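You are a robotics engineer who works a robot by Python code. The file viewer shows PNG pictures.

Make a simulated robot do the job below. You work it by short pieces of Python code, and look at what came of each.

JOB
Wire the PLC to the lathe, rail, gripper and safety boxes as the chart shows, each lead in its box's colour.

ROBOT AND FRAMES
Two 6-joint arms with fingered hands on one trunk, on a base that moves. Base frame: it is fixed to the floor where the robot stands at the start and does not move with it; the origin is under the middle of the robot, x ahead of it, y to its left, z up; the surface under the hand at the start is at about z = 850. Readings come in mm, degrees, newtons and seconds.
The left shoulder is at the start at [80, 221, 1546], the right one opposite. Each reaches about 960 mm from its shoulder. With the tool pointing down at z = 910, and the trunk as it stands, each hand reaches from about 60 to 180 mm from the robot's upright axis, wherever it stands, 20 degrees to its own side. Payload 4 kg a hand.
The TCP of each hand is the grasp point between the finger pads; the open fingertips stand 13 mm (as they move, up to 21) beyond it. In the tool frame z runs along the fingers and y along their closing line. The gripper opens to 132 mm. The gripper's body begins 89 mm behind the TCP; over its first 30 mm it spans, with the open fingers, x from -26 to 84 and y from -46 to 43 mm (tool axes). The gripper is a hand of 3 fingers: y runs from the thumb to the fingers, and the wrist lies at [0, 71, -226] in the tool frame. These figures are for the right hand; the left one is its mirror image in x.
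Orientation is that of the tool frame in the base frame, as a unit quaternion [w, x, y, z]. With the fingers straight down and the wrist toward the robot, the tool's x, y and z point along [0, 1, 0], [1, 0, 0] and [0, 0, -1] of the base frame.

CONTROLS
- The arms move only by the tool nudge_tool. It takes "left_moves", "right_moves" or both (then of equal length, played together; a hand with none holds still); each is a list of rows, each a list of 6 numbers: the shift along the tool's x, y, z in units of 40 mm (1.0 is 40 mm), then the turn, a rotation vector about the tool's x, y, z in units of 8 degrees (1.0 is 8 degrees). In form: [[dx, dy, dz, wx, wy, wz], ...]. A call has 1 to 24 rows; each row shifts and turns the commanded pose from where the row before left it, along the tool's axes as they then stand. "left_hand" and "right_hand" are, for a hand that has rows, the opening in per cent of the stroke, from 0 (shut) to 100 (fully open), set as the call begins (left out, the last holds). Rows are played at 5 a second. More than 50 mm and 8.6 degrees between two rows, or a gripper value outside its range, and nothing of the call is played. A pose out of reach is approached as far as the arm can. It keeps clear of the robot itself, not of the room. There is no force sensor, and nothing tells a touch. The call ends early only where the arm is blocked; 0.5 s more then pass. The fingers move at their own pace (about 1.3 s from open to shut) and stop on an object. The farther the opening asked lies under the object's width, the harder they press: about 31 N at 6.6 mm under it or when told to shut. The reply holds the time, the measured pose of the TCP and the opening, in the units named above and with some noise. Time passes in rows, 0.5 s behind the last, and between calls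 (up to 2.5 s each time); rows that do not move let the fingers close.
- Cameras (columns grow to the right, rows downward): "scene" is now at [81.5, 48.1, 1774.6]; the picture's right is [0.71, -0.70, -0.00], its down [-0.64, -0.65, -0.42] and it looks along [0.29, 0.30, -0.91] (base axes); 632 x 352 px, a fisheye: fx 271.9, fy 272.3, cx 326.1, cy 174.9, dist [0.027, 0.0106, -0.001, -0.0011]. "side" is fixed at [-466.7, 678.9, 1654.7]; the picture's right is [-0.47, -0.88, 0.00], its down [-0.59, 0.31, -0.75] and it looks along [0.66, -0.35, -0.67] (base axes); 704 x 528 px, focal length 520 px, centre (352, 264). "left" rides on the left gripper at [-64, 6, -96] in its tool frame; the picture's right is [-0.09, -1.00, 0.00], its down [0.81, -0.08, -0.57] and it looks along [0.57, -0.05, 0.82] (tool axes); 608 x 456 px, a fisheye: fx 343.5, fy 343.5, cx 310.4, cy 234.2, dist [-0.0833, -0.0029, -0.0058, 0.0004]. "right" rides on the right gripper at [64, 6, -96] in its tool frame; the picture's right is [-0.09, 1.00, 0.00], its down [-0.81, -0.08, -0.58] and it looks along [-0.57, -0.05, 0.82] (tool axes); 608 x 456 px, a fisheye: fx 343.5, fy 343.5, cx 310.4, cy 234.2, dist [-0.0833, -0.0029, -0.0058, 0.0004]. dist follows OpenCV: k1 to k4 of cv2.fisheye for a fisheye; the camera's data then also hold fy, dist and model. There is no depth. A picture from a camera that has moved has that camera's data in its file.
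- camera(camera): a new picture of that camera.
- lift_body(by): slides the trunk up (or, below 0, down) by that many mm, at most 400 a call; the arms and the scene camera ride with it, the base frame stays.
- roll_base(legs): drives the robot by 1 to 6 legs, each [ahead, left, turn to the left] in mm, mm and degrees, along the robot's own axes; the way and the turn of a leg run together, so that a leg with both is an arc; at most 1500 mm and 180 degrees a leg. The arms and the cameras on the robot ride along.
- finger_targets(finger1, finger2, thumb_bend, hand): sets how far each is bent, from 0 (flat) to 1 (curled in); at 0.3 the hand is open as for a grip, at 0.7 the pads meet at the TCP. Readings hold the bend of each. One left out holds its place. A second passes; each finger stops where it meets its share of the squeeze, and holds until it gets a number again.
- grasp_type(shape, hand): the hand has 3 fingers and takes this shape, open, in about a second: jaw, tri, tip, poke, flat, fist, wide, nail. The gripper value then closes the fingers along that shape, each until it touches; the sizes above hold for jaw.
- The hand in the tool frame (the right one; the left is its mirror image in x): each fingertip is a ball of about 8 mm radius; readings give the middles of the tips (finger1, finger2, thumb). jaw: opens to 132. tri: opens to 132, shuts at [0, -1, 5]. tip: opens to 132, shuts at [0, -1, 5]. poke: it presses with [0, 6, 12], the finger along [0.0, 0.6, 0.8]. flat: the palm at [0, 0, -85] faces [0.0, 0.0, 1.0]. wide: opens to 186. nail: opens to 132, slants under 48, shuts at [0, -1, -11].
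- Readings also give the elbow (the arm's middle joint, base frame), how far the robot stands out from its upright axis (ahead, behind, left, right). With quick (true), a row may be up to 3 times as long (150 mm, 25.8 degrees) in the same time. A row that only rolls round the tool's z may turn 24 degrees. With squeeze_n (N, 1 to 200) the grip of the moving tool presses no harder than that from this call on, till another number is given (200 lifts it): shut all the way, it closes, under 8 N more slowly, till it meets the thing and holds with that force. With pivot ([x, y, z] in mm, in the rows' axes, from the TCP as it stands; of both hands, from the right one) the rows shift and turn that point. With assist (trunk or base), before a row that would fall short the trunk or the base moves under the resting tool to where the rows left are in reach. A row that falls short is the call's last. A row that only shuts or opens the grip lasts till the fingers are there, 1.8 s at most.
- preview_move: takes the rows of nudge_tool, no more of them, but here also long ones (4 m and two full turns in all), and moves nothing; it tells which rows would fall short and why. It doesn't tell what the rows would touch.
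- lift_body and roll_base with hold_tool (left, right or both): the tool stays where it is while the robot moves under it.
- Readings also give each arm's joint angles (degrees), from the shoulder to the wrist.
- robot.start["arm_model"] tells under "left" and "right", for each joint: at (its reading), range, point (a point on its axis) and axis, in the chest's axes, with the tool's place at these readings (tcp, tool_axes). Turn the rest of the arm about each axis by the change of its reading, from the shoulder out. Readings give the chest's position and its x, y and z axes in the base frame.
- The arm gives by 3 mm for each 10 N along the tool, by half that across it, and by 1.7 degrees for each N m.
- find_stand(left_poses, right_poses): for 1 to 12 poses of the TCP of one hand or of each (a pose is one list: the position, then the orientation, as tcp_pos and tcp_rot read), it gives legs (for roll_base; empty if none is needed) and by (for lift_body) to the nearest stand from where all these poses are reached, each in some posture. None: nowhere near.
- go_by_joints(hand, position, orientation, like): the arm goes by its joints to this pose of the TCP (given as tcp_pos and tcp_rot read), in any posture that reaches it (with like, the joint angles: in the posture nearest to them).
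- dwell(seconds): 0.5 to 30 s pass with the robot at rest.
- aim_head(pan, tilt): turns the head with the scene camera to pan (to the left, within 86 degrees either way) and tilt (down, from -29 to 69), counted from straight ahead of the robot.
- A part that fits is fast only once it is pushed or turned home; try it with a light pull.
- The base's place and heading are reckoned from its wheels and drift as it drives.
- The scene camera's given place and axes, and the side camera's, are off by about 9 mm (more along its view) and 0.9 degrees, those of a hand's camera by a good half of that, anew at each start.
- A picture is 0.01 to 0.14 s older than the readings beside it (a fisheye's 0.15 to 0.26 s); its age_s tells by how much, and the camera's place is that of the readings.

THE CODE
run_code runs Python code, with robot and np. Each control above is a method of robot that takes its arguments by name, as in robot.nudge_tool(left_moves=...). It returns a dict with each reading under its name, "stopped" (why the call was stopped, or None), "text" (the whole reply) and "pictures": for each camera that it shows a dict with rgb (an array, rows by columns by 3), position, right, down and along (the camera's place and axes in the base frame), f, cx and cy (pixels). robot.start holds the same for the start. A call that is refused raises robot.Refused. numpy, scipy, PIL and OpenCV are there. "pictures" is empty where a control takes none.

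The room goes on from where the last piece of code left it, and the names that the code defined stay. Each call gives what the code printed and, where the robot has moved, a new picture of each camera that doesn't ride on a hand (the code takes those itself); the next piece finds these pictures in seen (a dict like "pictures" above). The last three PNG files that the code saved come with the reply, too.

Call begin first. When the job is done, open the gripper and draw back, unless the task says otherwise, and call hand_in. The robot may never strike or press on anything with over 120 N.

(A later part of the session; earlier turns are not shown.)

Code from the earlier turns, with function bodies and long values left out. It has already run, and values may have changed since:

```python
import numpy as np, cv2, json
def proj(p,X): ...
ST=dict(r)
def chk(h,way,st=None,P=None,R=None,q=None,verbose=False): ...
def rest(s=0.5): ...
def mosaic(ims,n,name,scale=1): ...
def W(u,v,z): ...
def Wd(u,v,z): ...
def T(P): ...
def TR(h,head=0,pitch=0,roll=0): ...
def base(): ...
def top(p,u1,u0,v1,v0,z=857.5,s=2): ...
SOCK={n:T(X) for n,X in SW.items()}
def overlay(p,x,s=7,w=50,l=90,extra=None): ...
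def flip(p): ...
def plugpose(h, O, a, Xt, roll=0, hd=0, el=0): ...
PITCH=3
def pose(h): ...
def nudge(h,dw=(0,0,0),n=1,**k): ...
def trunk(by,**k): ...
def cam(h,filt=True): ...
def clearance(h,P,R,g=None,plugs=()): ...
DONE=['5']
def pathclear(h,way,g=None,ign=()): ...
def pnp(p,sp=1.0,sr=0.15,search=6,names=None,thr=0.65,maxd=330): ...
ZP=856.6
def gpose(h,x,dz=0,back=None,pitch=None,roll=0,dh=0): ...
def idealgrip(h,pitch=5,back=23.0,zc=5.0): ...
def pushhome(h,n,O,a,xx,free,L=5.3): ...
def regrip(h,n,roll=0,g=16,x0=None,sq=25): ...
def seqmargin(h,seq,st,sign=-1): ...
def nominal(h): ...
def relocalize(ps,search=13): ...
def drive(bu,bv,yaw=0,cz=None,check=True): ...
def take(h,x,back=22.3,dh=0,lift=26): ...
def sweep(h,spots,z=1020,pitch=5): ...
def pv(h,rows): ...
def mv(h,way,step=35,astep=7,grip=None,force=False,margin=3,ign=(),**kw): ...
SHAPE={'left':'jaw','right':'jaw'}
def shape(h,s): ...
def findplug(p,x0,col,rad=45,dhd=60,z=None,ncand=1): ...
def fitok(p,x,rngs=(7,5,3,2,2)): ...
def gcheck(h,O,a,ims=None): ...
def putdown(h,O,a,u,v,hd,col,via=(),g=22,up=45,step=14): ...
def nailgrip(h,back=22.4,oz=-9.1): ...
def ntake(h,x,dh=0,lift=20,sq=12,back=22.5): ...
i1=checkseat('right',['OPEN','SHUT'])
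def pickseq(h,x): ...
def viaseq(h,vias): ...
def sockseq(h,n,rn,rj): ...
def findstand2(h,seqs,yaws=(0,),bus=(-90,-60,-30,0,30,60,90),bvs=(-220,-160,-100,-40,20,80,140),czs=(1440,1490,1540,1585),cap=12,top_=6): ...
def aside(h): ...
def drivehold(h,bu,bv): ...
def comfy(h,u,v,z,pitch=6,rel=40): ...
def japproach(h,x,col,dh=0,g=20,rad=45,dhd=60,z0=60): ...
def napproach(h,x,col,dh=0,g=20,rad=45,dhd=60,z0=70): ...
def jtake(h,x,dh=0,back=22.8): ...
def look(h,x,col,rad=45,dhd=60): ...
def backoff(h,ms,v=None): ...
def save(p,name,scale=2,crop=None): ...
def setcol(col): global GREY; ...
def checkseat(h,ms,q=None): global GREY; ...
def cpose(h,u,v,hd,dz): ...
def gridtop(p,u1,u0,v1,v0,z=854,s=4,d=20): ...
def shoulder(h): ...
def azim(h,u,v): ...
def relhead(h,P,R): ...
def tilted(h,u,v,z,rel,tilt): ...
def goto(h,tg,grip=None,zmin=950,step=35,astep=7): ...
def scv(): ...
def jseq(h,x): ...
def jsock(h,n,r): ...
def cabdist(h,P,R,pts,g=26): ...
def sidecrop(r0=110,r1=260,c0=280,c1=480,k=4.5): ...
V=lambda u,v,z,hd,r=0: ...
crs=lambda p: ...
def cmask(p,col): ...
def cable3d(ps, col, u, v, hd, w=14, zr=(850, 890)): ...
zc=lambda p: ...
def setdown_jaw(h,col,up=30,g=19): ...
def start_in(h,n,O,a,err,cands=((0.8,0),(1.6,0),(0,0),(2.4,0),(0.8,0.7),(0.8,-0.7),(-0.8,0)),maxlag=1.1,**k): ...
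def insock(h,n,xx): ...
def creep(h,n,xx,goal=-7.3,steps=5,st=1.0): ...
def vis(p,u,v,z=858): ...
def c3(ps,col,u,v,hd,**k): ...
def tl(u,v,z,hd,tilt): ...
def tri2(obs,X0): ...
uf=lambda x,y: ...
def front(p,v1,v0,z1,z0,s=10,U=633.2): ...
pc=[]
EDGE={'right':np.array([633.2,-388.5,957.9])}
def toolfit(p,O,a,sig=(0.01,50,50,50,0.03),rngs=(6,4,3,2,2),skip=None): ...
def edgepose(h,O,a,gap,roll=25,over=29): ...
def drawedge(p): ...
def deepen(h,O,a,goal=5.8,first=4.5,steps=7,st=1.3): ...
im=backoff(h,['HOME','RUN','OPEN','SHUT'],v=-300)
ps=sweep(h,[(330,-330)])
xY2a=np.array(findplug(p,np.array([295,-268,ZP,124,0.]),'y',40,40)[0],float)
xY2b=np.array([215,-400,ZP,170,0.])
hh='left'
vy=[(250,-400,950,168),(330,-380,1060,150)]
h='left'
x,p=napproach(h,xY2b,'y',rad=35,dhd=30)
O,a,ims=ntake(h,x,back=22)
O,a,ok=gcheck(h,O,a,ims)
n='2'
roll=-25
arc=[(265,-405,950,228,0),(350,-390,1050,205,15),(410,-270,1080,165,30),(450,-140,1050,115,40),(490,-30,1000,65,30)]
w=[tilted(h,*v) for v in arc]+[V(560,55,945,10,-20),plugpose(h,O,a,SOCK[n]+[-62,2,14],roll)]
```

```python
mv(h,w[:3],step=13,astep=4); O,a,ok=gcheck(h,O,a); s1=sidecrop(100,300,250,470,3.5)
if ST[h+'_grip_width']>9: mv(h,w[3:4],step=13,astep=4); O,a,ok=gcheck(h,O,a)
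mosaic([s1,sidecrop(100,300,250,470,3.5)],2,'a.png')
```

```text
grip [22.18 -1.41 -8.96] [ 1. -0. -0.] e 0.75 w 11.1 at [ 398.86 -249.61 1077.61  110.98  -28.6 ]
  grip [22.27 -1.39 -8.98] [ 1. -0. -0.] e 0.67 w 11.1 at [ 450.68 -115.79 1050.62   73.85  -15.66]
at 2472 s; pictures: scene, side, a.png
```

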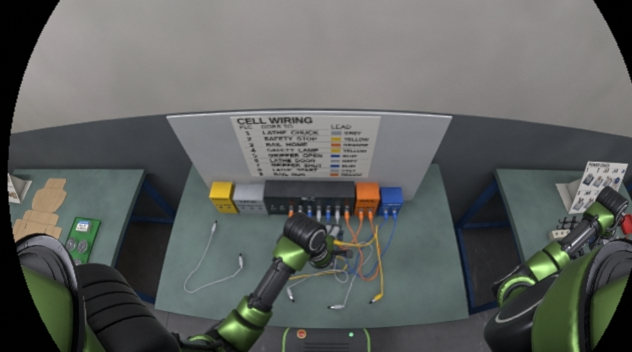

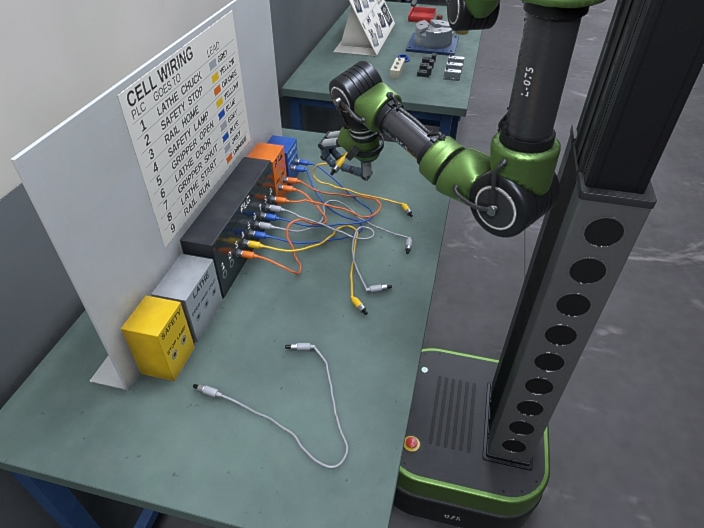

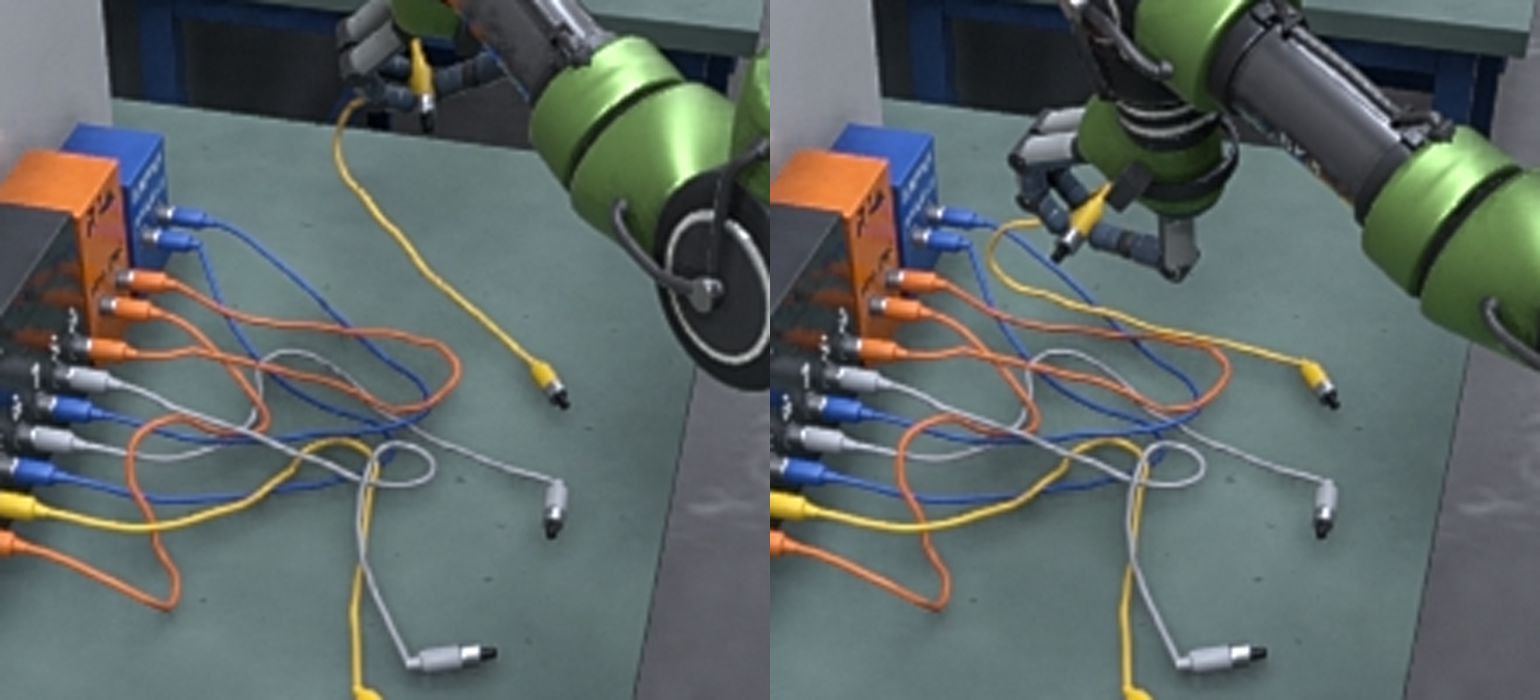

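```python
mv(h,w[4:6],step=12,astep=4); O,a,ok=gcheck(h,O,a); s1=sidecrop(130,330,220,440,3.5)
mv(h,plugpose(h,O,a,SOCK[n]+[-62,2,14],roll),step=10,astep=4); ims=[]; O,a,ok=gcheck(h,O,a,ims)
print([{k:round(float(v),1) for k,v in clearance(h,*plugpose(h,O,a,SOCK[n]-[t,0,0],roll),12,DONE).items()} for t in(42,14,7)])
mosaic([s1,flip(cam(h))]+ims,3,'a.png')
```

```text
grip [22.28 -1.24 -8.92] [ 1.   -0.01 -0.01] e 0.77 w 10.7 at [560.65  56.09 946.05  11.05   0.18]
  grip [21.83 -1.31 -8.95] [1.   0.01 0.  ] e 0.71 w 10.7 at [571.17  68.22 913.96  -0.95  -0.13]
[{'box': 20.0, 'board': 63.4, 'table': 37.9, 'plug': 8.1}, {'box': -8.0, 'board': 35.4, 'table': 37.9, 'plug': 3.7}, {'box': -9.0, 'board': 28.4, 'table': 37.9, 'plug': 3.7}]
at 2480 s; pictures: scene, side, a.png
```

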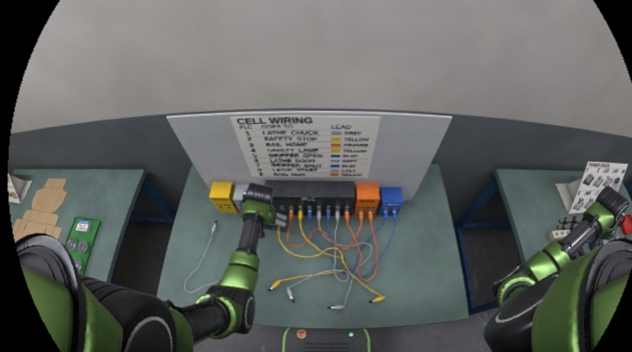

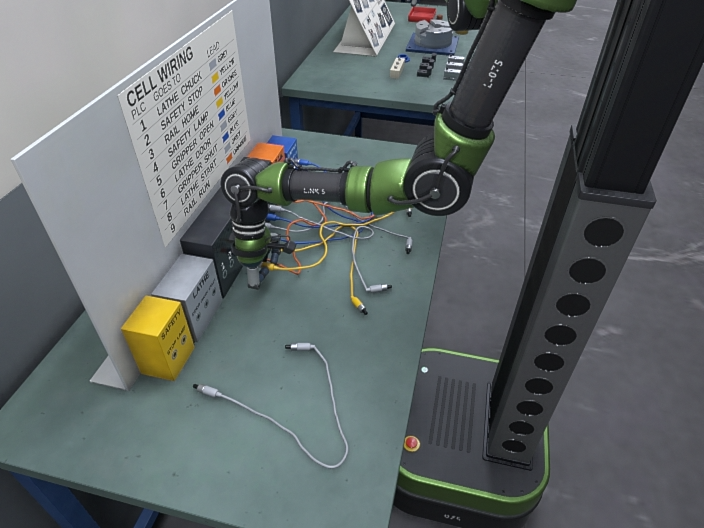

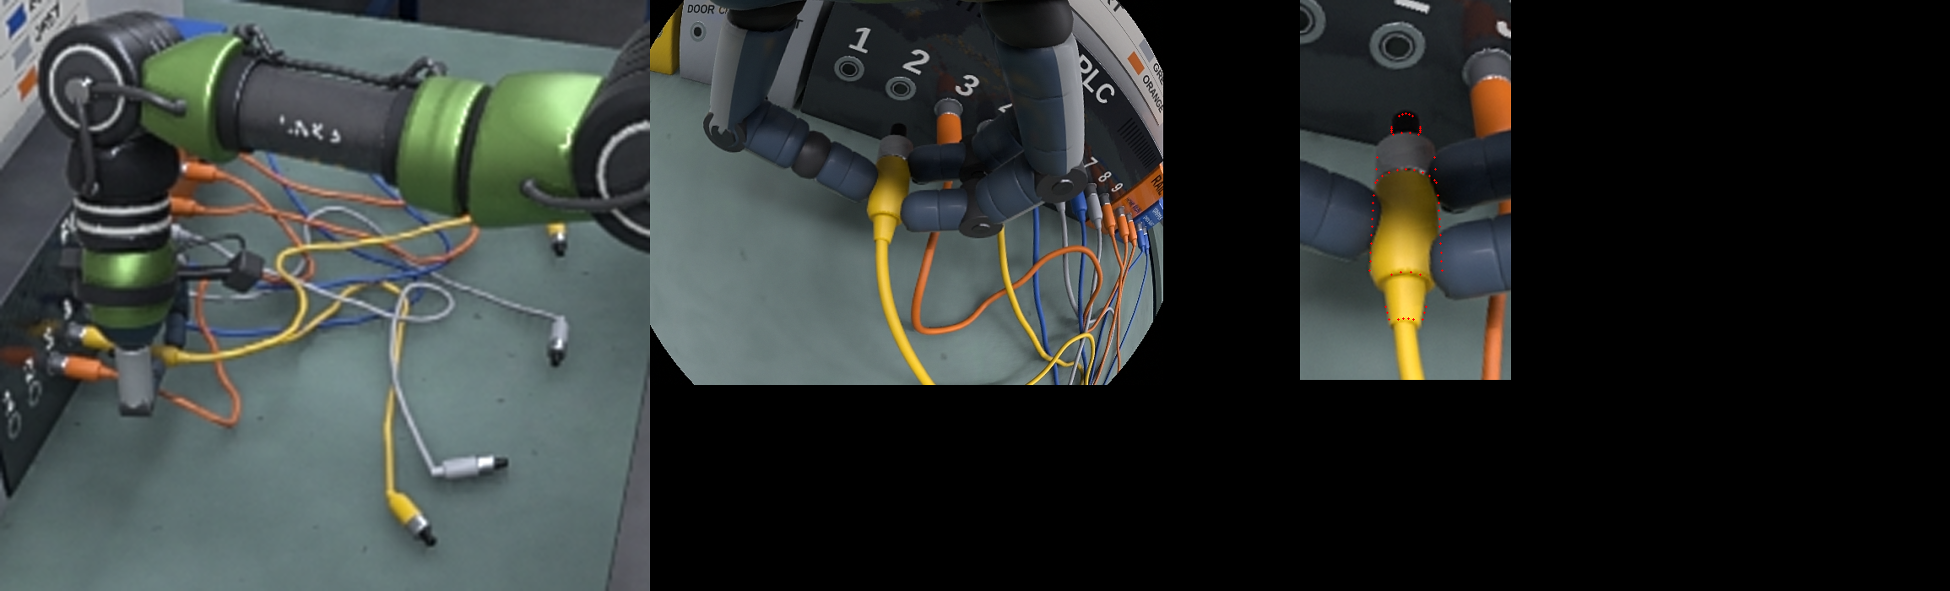

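```python
x,p=putdown(h,O,a,555,125,25,'y',via=[V(555,110,905,15,-8)]); rest(2); x,p=look(h,x,'y'); xY2b=x.copy(); save(flip(p),'b.png',1.5)
nudge(h,(-10,0,50),n=3); shape(h,'jaw'); pc=[]
for u,v,z,hd,pi in((555,110,1015,0,15),(560,165,1015,-15,15)):
    mv(h,(W(u,v,z),TR(h,hd,pi))); rest(); q,o,inf=pnp(cam(h),sp=3); print(list(o),inf); pc.append(q)
mosaic([front(q,150,95,1015,960) for q in pc],3,'a.png')
```

```text
plug not found (0.9701671322196475, np.int64(548), np.int64(154), np.int64(60))
Traceback (most recent call last):
  File "code289", line 1, in <module>
    x,p=putdown(h,O,a,555,125,25,'y',via=[V(555,110,905,15,-8)]); rest(2); x,p=look(h,x,'y'); xY2b=x.copy(); save(flip(p),'b.png',1.5)
                                                                               ~~~~^^^^^^^^^
  File "code140", line 8, in look
    setcol(col); rest(); p=cam(h); y,s_=findplug(p,x,col,rad,dhd); y,e=fitok(p,y); print('look',y,'score %.2f e %.2f'%(s_,e)); return y,p
                                        ~~~~~~~~^^^^^^^^^^^^^^^^^
  File "code109", line 22, in findplug
    if s_<1.0: raise RuntimeError(f'plug not found {out[0]}')
               ^^^^^^^^^^^^^^^^^^^^^^^^^^^^^^^^^^^^^^^^^^^^^^
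RuntimeError: plug not found (0.9701671322196475, np.float64(548.0), np.float64(154.0), np.float64(60.0))
at 2490 s; pictures: scene, side
```

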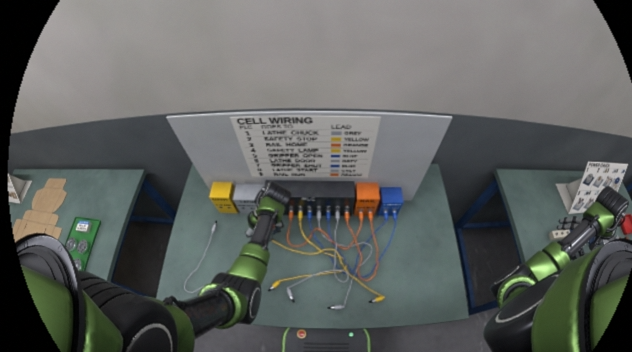

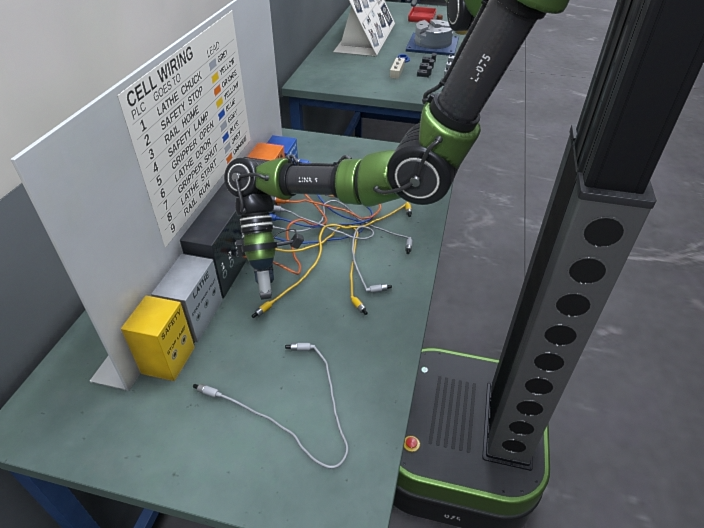

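```python
import inspect
h='left'; n='2'
print(T(pose(h)[0]), SHAPE, ST[h+'_grip_width'])
nudge(h,(-15,0,55),n=3); shape(h,'jaw')
ims=[]
for (u,v,z,hd,pi) in ((545,110,1015,0,15),(555,150,1020,-20,15)):
    try:
        mv(h,(W(u,v,z),TR(h,hd,pi)),grip=100); rest(); q,o,inf=pnp(cam(h),sp=2); print(len(o),inf)
        ims.append(front(q,150,95,1015,960)); pl=q
    except RuntimeError as e: print(e)
mosaic(ims,2,'a.png'); save(flip(pl) if callable(flip) else pl['rgb'],'b.png',1.5)
```

```text
[536.62 114.64 893.3 ] {'left': 'nail', 'right': 'jaw'} 28.6
16 {'d': array([ 0.18, -0.37, -0.95]), 'r': array([-0.03,  0.03, -0.1 ]), 'rms': 0.09, 'sd': array([0.24, 0.25, 0.24])}
20 {'d': array([ 0.12, -0.19, -0.1 ]), 'r': array([-0.04,  0.07, -0.07]), 'rms': 0.09, 'sd': array([0.23, 0.24, 0.2 ])}
at 2496 s; pictures: scene, side, a.png, b.png
```

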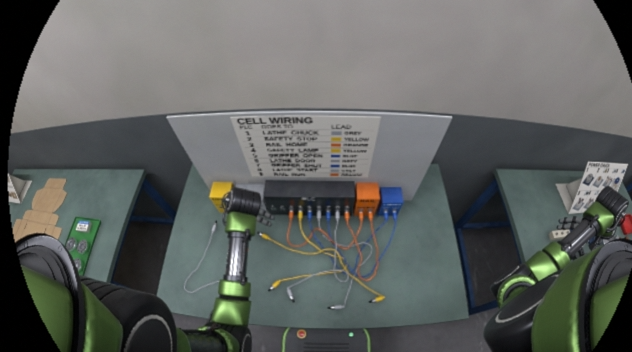

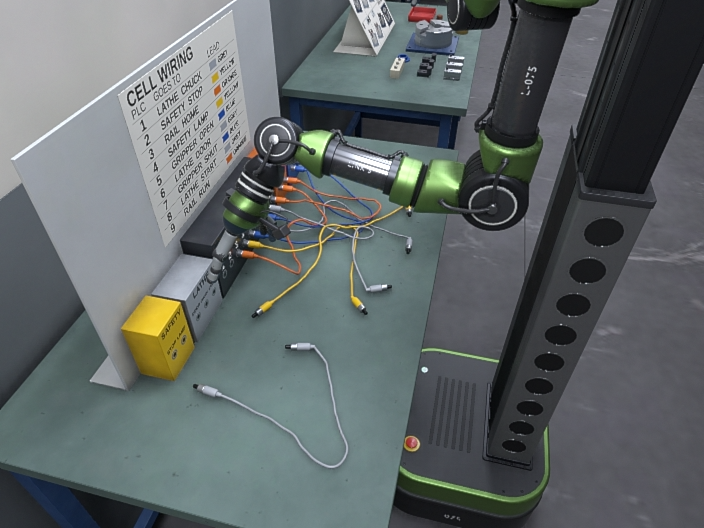

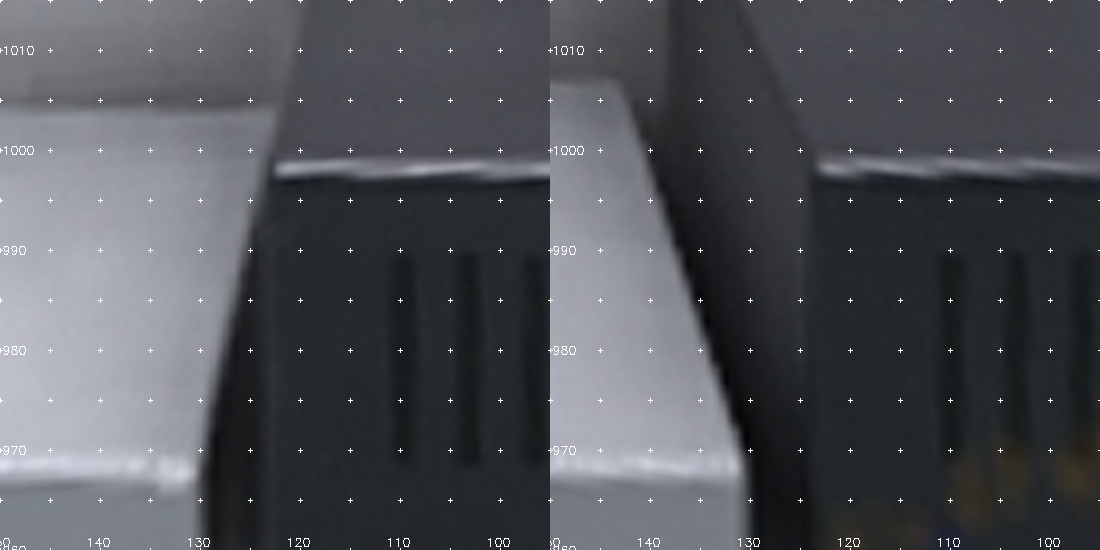

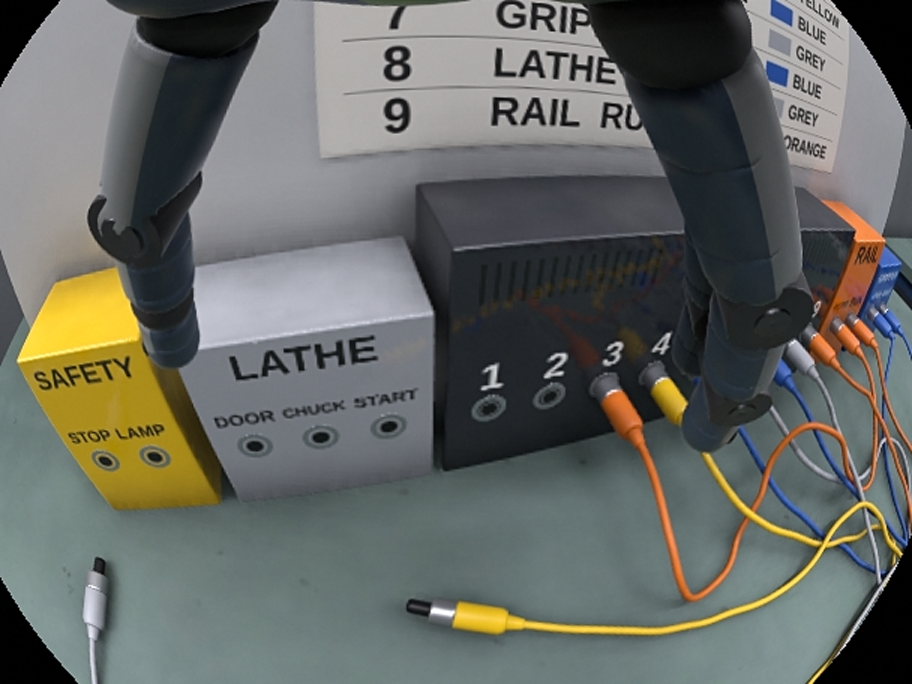

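```python
EDGE['left']=np.array([633.2,123.5,998.4])
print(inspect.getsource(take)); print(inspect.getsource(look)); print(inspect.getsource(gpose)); print(PITCH)
x=np.array([548,154,ZP,60,0.])
x,e=fitok(pl,x,(9,7,5,3,2,2)) if False else (x,0)
x,p=japproach(h,x,'y',rad=50,dhd=40); print(x)
```

```text
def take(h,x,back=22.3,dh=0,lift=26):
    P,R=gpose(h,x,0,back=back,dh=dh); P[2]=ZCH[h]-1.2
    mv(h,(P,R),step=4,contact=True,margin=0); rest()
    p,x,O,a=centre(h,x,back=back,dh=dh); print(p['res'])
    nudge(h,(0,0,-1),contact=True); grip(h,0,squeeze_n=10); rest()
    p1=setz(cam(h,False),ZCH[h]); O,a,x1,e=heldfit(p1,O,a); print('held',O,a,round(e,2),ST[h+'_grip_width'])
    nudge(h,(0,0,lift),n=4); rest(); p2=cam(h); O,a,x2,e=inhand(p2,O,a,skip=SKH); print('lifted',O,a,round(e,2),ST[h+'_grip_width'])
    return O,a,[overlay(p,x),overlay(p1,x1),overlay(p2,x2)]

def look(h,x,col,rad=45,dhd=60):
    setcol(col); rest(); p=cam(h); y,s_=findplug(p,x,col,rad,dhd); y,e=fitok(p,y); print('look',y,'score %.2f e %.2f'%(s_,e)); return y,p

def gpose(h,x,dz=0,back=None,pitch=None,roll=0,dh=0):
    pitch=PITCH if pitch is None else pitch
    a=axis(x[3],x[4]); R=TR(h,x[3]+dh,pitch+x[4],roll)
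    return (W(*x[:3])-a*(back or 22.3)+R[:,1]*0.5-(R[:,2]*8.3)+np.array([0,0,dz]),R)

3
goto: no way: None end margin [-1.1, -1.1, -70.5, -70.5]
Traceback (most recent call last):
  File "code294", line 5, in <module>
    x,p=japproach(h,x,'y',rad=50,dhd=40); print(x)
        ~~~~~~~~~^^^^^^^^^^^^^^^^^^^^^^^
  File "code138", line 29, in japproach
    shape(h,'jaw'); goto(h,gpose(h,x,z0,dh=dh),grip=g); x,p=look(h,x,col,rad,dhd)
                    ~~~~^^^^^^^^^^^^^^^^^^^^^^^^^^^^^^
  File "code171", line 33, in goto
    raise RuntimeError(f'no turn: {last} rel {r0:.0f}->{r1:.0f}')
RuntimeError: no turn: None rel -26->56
at 2496 s; pictures: none, as the robot has not moved
```

```python
On,an=nominal(h); print(On,an)
x=np.array([548,154,ZP,60,0.])
we=edgepose(h,On,an,0,roll=-25,over=28); print('edge pose',T(we[0]),clearance(h,*we,12,DONE))
eseq=[(we[0]+Wd(-35,0,14),we[1]),we]
out=findstand2(h,[(h,jseq(h,x)),(h,eseq),(h,jsock(h,'2',-19))],bus=(10,40,70,95),bvs=(-200,-160,-116,-70,-20,30),czs=(1490,1540,1585),top_=8)
for nn in ('2','1','START','CHUCK','DOOR','LAMP','STOP'):
    SHAPE[h]='nail'; c=clearance(h,*plugpose(h,*nailgrip(h),SOCK[nn]+[-3,0,0],-25),12,DONE); SHAPE[h]='jaw'
    c2=clearance(h,*plugpose(h,*idealgrip(h),SOCK[nn],-19),12,DONE)
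    print(nn,{k:round(float(v),1) for k,v in c.items()},{k:round(float(v),1) for k,v in c2.items()})
```

```text
[22.47 -0.4   9.78] [1.   0.   0.05]
edge pose [ 638.11  129.73 1012.29] {'box': np.float64(7.8967103325789445), 'board': np.float64(10.804985722155948), 'table': np.float64(143.05061410923645), 'plug': np.float64(125.07606148477973)}
([7.6, 25.1, 35.7], (10, -200, 0, 1585))
([5.3, 23.3, 33.7], (10, -160, 0, 1585))
([5.0, 23.1, 34.1], (40, -200, 0, 1585))
([3.3, 21.6, 31.7], (10, -116, 0, 1585))
([2.6, 21.4, 32.2], (40, -160, 0, 1585))
([3.2, 21.6, 32.7], (70, -200, 0, 1585))
([2.0, 20.0, 29.9], (10, -70, 0, 1585))
([2.3, 20.7, 31.9], (95, -200, 0, 1585))
2 {'box': -9.0, 'board': 25.2, 'table': 37.5, 'plug': 3.5} {'box': -2.5, 'board': 42.9, 'table': 37.0, 'plug': 3.9}
1 {'box': -1.9, 'board': 25.2, 'table': 37.5, 'plug': 26.3} {'box': 2.5, 'board': 42.9, 'table': 37.0, 'plug': 33.7}
START {'box': 2.4, 'board': 25.2, 'table': 37.5, 'plug': 75.4} {'box': 2.5, 'board': 42.9, 'table': 37.0, 'plug': 84.1}
CHUCK {'box': 2.4, 'board': 25.2, 'table': 37.5, 'plug': 109.6} {'box': 2.5, 'board': 42.9, 'table': 37.0, 'plug': 118.5}
DOOR {'box': -0.1, 'board': 25.2, 'table': 37.5, 'plug': 144.2} {'box': 2.5, 'board': 42.9, 'table': 37.0, 'plug': 153.1}
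LAMP {'box': -0.1, 'board': 25.2, 'table': 37.5, 'plug': 203.3} {'box': 2.5, 'board': 42.9, 'table': 37.0, 'plug': 212.3}
STOP {'box': 2.4, 'board': 25.2, 'table': 37.5, 'plug': 238.2} {'box': 2.5, 'board': 42.9, 'table': 37.0, 'plug': 247.2}
at 2496 s; pictures: none, as the robot has not moved
```

```python
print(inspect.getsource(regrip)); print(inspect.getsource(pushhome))
mv(h,(W(540,160,1030),TR(h,0,12)))
drive(12,-180,0,1585); relocalize([cam(h)])
x,p=japproach(h,np.array([548,154,ZP,60,0.]),'y',rad=50,dhd=40); print(x)
```

```text
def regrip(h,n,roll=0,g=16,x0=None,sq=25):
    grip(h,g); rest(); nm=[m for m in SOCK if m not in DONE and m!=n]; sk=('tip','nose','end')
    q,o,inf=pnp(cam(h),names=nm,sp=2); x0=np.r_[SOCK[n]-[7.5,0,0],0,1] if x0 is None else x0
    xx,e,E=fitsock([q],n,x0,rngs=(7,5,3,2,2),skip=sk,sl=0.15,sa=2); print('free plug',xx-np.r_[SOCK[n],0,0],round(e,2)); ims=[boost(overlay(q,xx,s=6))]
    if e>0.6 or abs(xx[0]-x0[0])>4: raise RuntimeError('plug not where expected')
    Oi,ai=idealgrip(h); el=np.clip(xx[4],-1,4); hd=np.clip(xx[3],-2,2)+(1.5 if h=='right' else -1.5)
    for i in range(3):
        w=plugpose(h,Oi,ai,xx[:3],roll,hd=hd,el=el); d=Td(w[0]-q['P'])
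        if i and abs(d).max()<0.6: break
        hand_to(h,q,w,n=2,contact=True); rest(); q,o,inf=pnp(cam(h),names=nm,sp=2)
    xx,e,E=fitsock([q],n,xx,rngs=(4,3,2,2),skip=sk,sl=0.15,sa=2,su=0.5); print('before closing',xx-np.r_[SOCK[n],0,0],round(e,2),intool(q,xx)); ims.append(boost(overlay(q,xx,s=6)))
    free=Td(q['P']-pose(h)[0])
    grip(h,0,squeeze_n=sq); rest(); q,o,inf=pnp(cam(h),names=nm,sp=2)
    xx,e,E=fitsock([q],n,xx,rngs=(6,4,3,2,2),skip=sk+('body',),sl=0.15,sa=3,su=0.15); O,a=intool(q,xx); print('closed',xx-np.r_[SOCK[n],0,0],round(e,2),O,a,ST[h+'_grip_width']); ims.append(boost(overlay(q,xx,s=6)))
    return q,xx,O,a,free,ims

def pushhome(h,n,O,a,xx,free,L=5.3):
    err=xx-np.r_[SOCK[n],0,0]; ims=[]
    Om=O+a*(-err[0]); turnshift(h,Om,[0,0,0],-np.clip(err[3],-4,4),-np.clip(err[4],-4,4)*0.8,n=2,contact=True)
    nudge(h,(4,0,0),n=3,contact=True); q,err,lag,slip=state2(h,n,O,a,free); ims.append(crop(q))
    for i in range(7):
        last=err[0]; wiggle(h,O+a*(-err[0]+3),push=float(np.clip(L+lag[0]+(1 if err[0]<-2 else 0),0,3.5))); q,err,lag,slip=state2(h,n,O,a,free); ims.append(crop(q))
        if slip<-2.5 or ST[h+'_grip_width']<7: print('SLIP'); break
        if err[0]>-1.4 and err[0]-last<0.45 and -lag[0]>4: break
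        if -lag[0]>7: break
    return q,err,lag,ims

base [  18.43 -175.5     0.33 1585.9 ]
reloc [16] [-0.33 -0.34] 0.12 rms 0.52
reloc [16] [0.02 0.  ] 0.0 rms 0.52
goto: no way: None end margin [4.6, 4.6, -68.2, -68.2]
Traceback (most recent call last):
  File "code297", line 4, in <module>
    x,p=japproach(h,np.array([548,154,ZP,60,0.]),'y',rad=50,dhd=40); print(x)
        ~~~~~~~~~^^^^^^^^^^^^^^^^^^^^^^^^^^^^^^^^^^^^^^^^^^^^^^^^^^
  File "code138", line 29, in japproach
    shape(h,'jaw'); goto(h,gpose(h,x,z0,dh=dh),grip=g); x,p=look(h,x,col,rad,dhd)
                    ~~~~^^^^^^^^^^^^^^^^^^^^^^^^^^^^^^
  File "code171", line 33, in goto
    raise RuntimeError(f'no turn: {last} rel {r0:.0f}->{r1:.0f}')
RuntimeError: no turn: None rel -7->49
at 2500 s; pictures: scene, side
```

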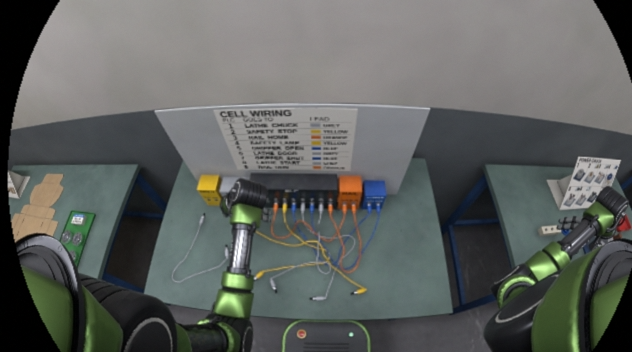

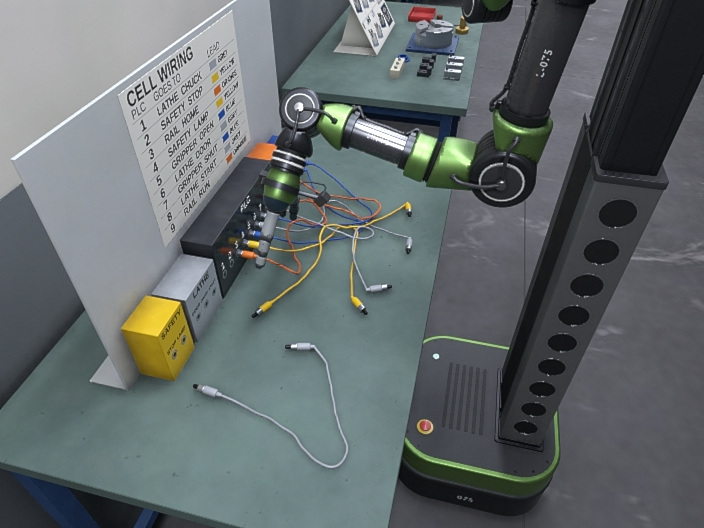

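```python
x=np.array([548,154,ZP,60,0.]); tg=gpose(h,x,60)
print(ST['left_joints'] if 'left_joints' in ST else [k for k in ST])
for way in ([tg],[(W(535,140,950),TR(h,20,12)),tg],[(W(535,140,930),TR(h,30,15)),(W(535,135,925),TR(h,55,12)),tg],[(W(535,135,925),TR(h,0,10)),tg]):
    print(chk(h,way),{k:round(float(v),1) for k,v in pathclear(h,way,27,()).items()})
```

```text
['stopped', 'text', 'clock', 'left_tcp_pos', 'left_tcp_rot', 'left_grip_width', 'left_shape', 'left_bend', 'left_fingertips', 'left_joint angles', 'left_elbow', 'right_tcp_pos', 'right_tcp_rot', 'right_grip_width', 'right_shape', 'right_bend', 'right_fingertips', 'right_joint angles', 'right_elbow', 'trunk travel left (down, up)', 'robot x, y, heading', 'stands out', 'chest position', 'chest axes', 'head pan, tilt', 'pictures', "right joints allow a turn about the tool's z of", "left joints allow a turn about the tool's z of", 'left hand out of reach, approached as far as the arm can', 'right hand out of reach, approached as far as the arm can']
(4.5, 3.1, array([   4.82,   21.71,    0.  ,   57.25,  -25.4 , -110.39,  -36.14])) {'box': 41.0, 'board': 40.4, 'table': 60.8, 'plug': 72.9}
(4.6, 3.8, array([   4.82,   21.71,    0.  ,   57.25,  -25.4 , -110.39,  -36.14])) {'box': 41.0, 'board': 40.4, 'table': 60.8, 'plug': 72.9}
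(4.6, 3.2, array([   4.82,   21.71,    0.  ,   57.25,  -25.4 , -110.39,  -36.14])) {'box': 41.0, 'board': 40.4, 'table': 59.1, 'plug': 72.0}
(4.6, 3.6, array([   4.82,   21.71,    0.  ,   57.25,  -25.4 , -110.39,  -36.14])) {'box': 41.0, 'board': 40.4, 'table': 59.5, 'plug': 71.5}
at 2500 s; pictures: none, as the robot has not moved
```

```python
try:
    mv(h,[(W(535,140,950),TR(h,20,12)),tg],grip=20)
    x,p=look(h,x,'y',50,40); mosaic([top(p,x[0]+110,x[0]-110,x[1]+130,x[1]-130,z=ZP,s=3),overlay(p,x)],2,'b.png')
except RuntimeError as e: print(e)
```

```text
look [546.93 152.35 856.6   63.25   0.  ] score 1.47 e 0.24
at 2503 s; pictures: scene, side, b.png
```

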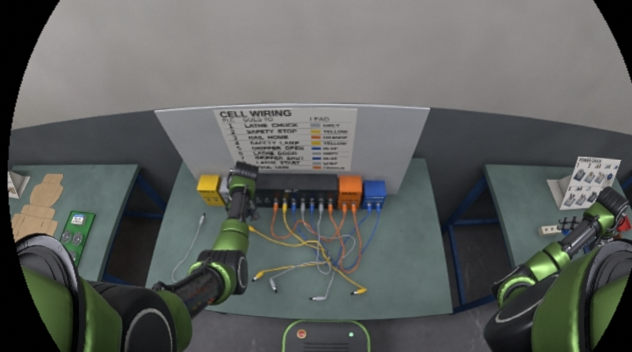

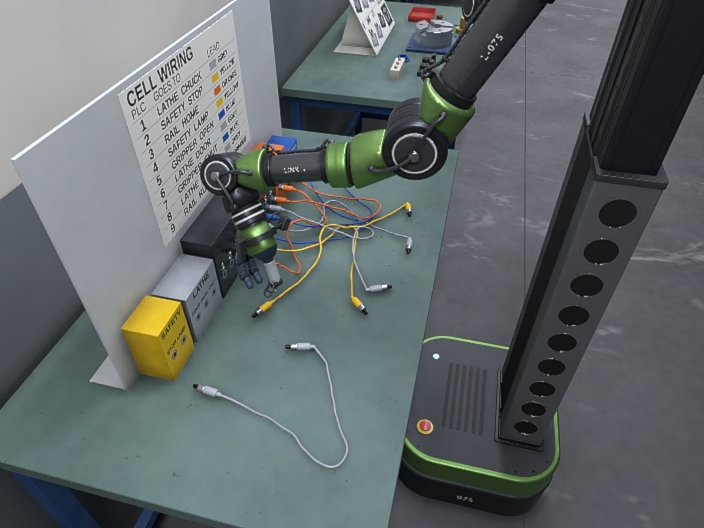

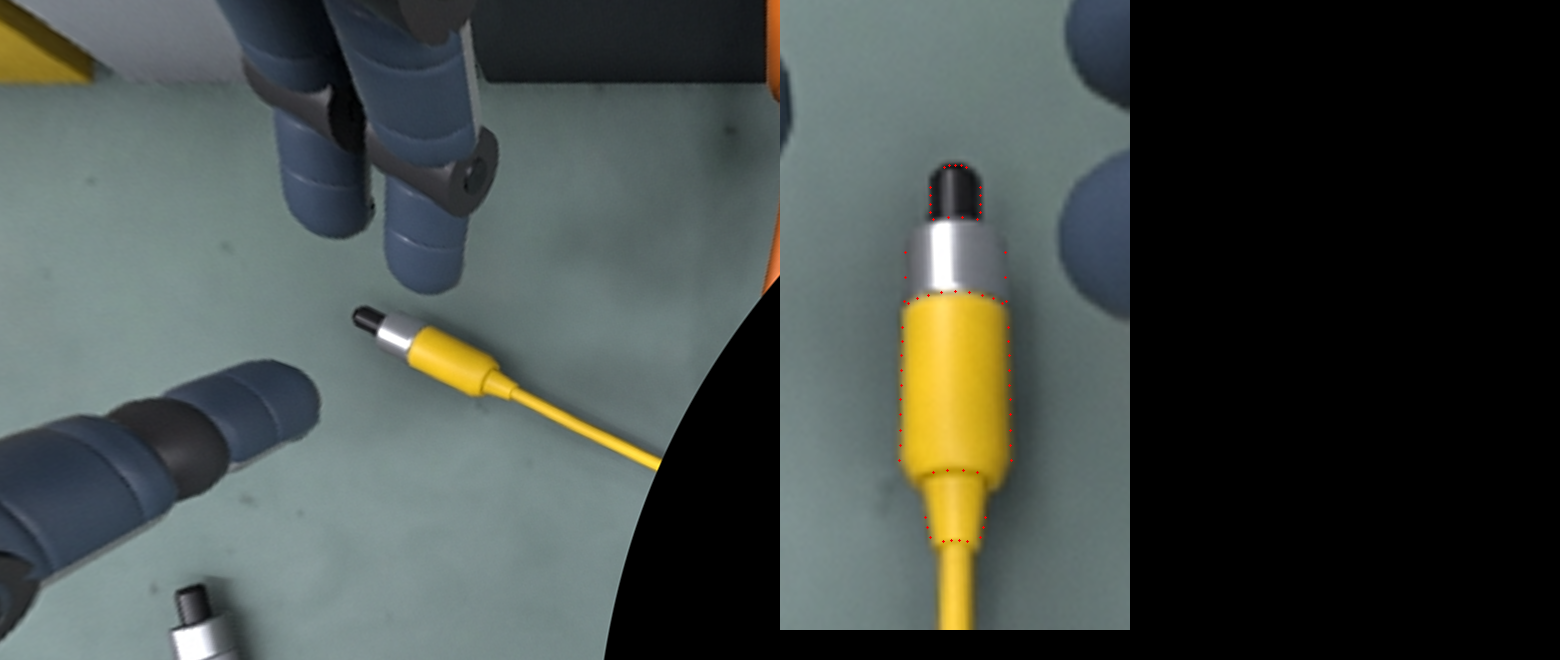

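```python
O,a,ims=jtake(h,x,back=21.5); mosaic(ims,5,'a.png')
```

```text
O [21.45 -2.    8.77] a [1.   0.   0.05] e 0.38 cmd [536.72 133.25 863.1 ] read [538.52 131.33 864.4 ]
 O [21.15 -1.05  8.74] a [1.   0.   0.05] e 0.28 cmd [535.32 133.93 863.1 ] read [537.34 132.96 865.6 ]
{'body': -0.08, 'end': 0.74, 'front': -0.46, 'joint': -0.07, 'neck': 0.14, 'nose': 0.12, 'relief': -0.54, 'ring': -0.33, 'tip': 0.68}
held [20.23 -4.9   8.69] [ 1.   -0.09  0.05] 0.4 11.6
lifted [20.24 -4.72  8.69] [ 0.99 -0.09  0.05] 0.5 10.8
at 2512 s; pictures: scene, side, a.png
```

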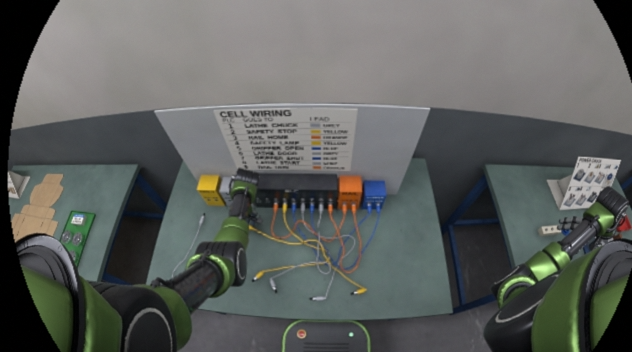

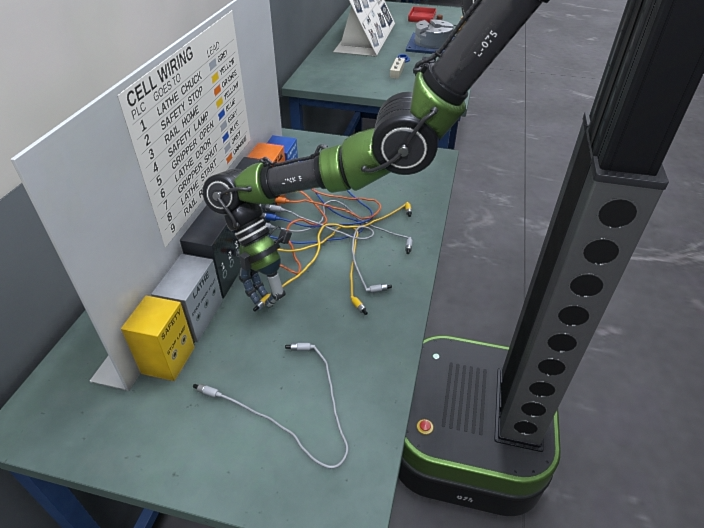

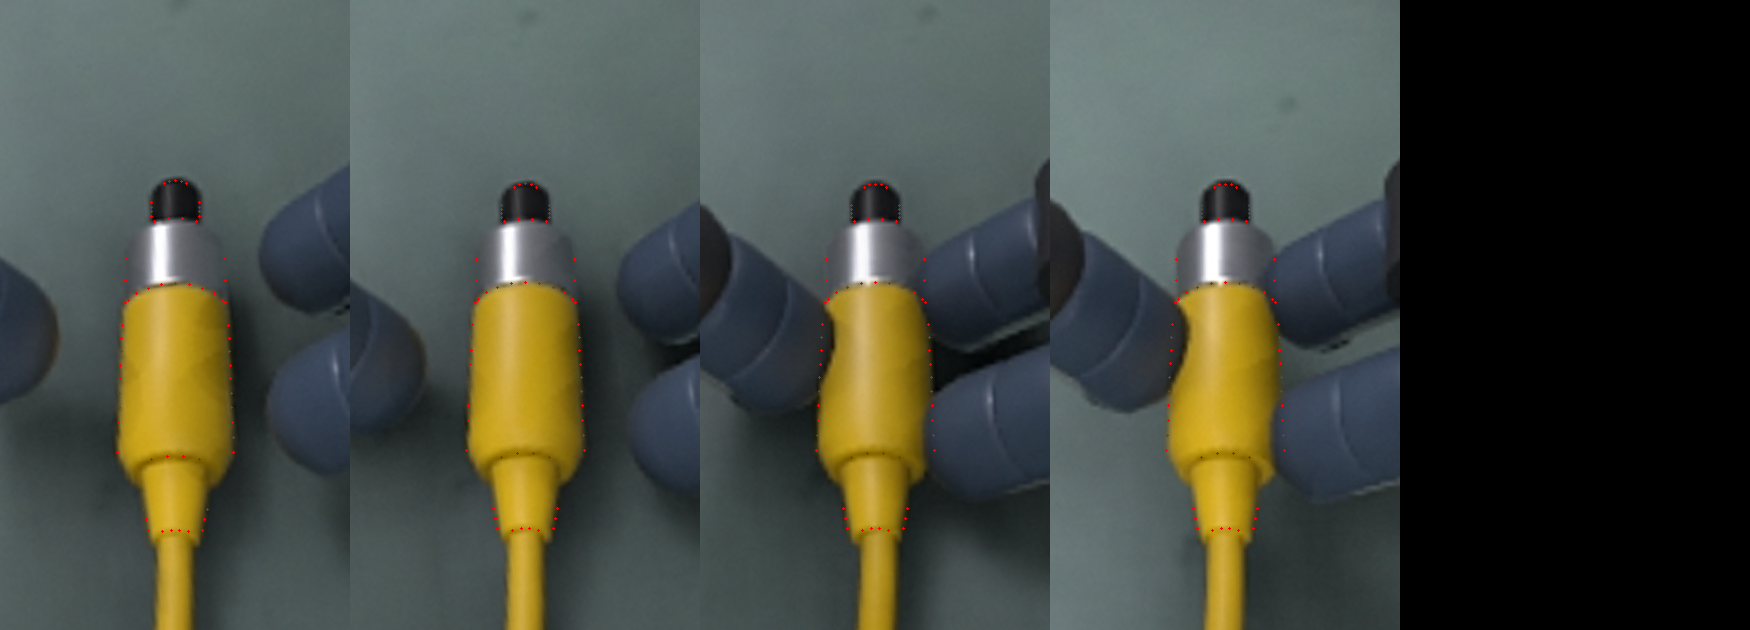

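```python
def V(u,v,z,hd,roll=0): return plugpose(h,O,a,np.array([u,v,z],float),roll,hd=hd)
ims=[]
for w in (V(565,140,925,30),V(585,130,985,5,-15)):
    mv(h,w,step=14,astep=4); rest(); p=cam(h); O2,a2,x2,e=toolfit(p,O,a); print(O2,a2,round(e,2),ST[h+'_grip_width']); ims.append(overlay(p,x2))
    if ST[h+'_grip_width']<8.5: raise RuntimeError('lost')
O,a=O2,a2
w0=edgepose(h,O,a,14,roll=-25,over=28)
mv(h,[(w0[0]+Wd(-45,0,0),w0[1])],step=14,astep=4); rest(); p=cam(h); O2,a2,x2,e=toolfit(p,O,a); print(O2,a2,round(e,2),ST[h+'_grip_width']); ims.append(overlay(p,x2))
q,o,inf=pnp(p,sp=2); print(len(o),inf)
mosaic(ims,5,'a.png'); save(flip(p),'b.png',1.5)
```

```text
[20.24 -4.69  8.86] [ 1.   -0.09  0.03] 0.45 9.5
[20.24 -4.52  9.02] [ 1.   -0.09  0.03] 0.52 9.5
[20.24 -4.85  8.82] [ 1.   -0.1   0.01] 0.55 9.4
14 {'d': array([ 0.19,  0.52, -0.3 ]), 'r': array([0.01, 0.05, 0.16]), 'rms': 0.11, 'sd': array([0.21, 0.25, 0.18])}
at 2520 s; pictures: scene, side, a.png, b.png
```

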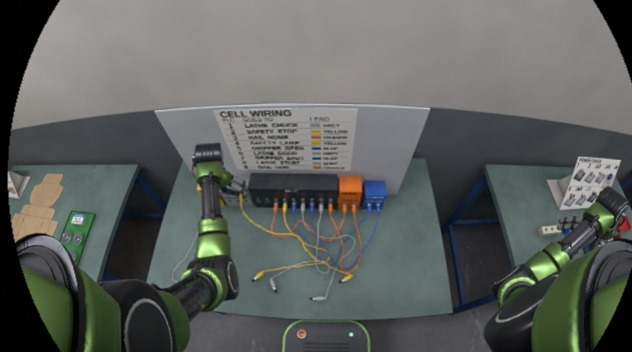

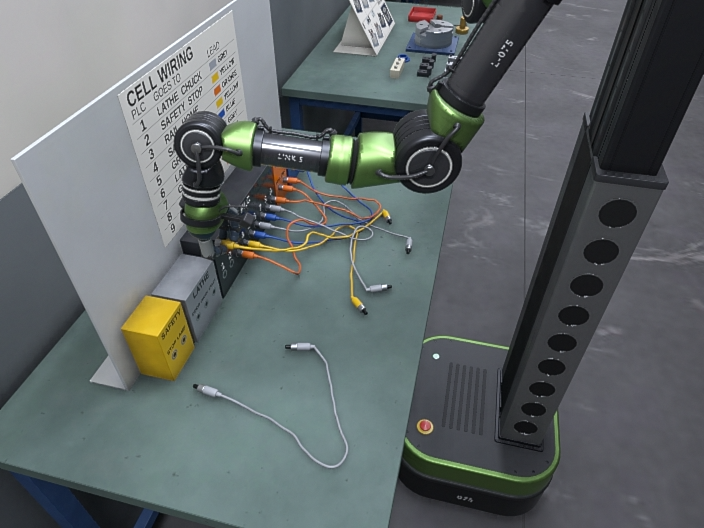

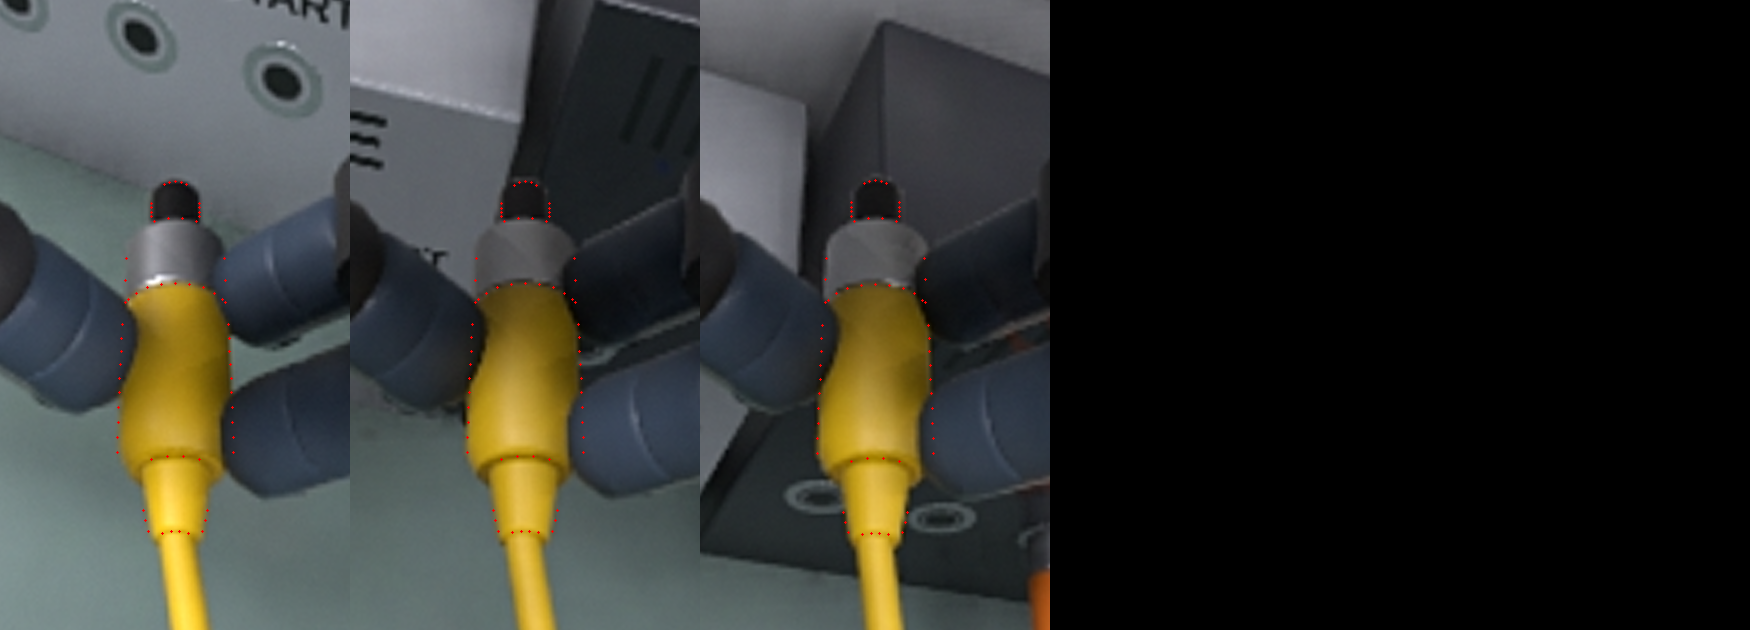

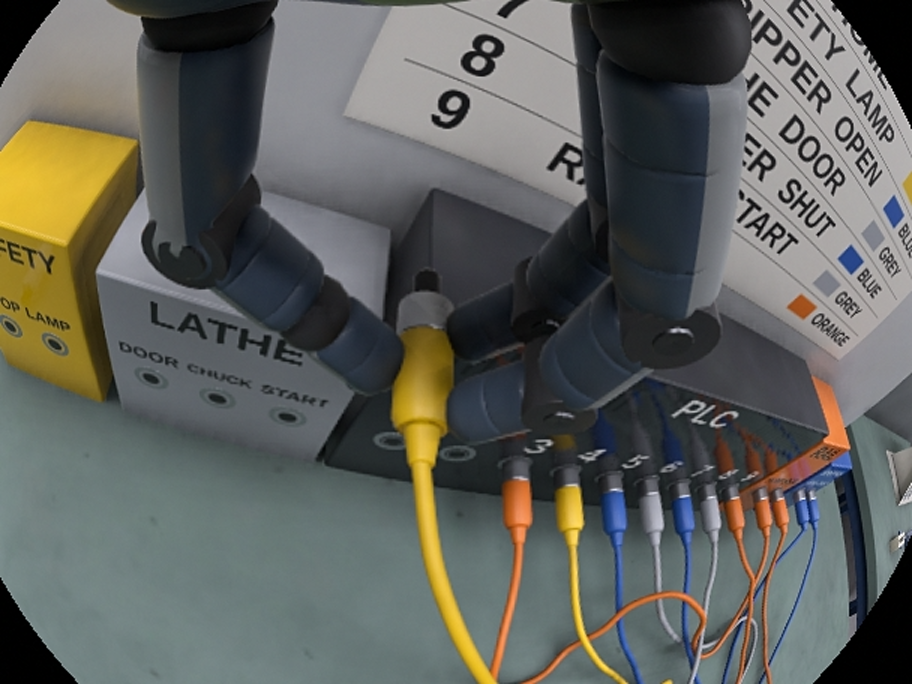

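```python
def drawedge(p):
    im=np.asarray(p['rgb']).astype(np.uint8).copy(); im=cv2.resize(im,None,fx=4,fy=4,interpolation=cv2.INTER_CUBIC); s=1 if p['h']=='right' else -1; E=EDGE[p['h']]+[0,-0.3*s,0.3]
    for X in [E+[t,0,0] for t in range(0,70,4)]+[E+[0,s*t,0] for t in range(0,80,4)]+[E+[0,0,-t] for t in range(0,60,4)]:
        uv=(proj(p,W(*X)[None])[0]+0.5)*4; cv2.circle(im,(int(uv[0]),int(uv[1])),2,(255,255,0),-1)
    im=im[::-1,::-1] if p['h']=='right' else im
    return im[200:1300,700:1650].copy()
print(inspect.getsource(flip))
O,a=O2,a2
w0=edgepose(h,O,a,14,roll=-25,over=28); mv(h,w0,step=10); rest(); p=cam(h); i1=drawedge(p)
O2,a2,x2,e=toolfit(p,O,a); print(O2,a2,round(e,2),ST[h+'_grip_width'])
q,o,inf=pnp(p,sp=2); print(len(o),inf)
mosaic([i1,drawedge(q)],2,'a.png')
```

```text
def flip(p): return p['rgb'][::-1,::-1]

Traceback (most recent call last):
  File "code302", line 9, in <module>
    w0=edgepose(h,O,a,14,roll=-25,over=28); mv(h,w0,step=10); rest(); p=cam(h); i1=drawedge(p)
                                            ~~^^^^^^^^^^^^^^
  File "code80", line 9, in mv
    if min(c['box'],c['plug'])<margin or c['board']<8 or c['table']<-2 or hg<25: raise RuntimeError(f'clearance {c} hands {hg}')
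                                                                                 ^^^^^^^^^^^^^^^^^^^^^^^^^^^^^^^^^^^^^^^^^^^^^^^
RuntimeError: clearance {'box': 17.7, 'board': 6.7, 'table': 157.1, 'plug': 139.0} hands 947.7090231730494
at 2520 s; pictures: none, as the robot has not moved
```

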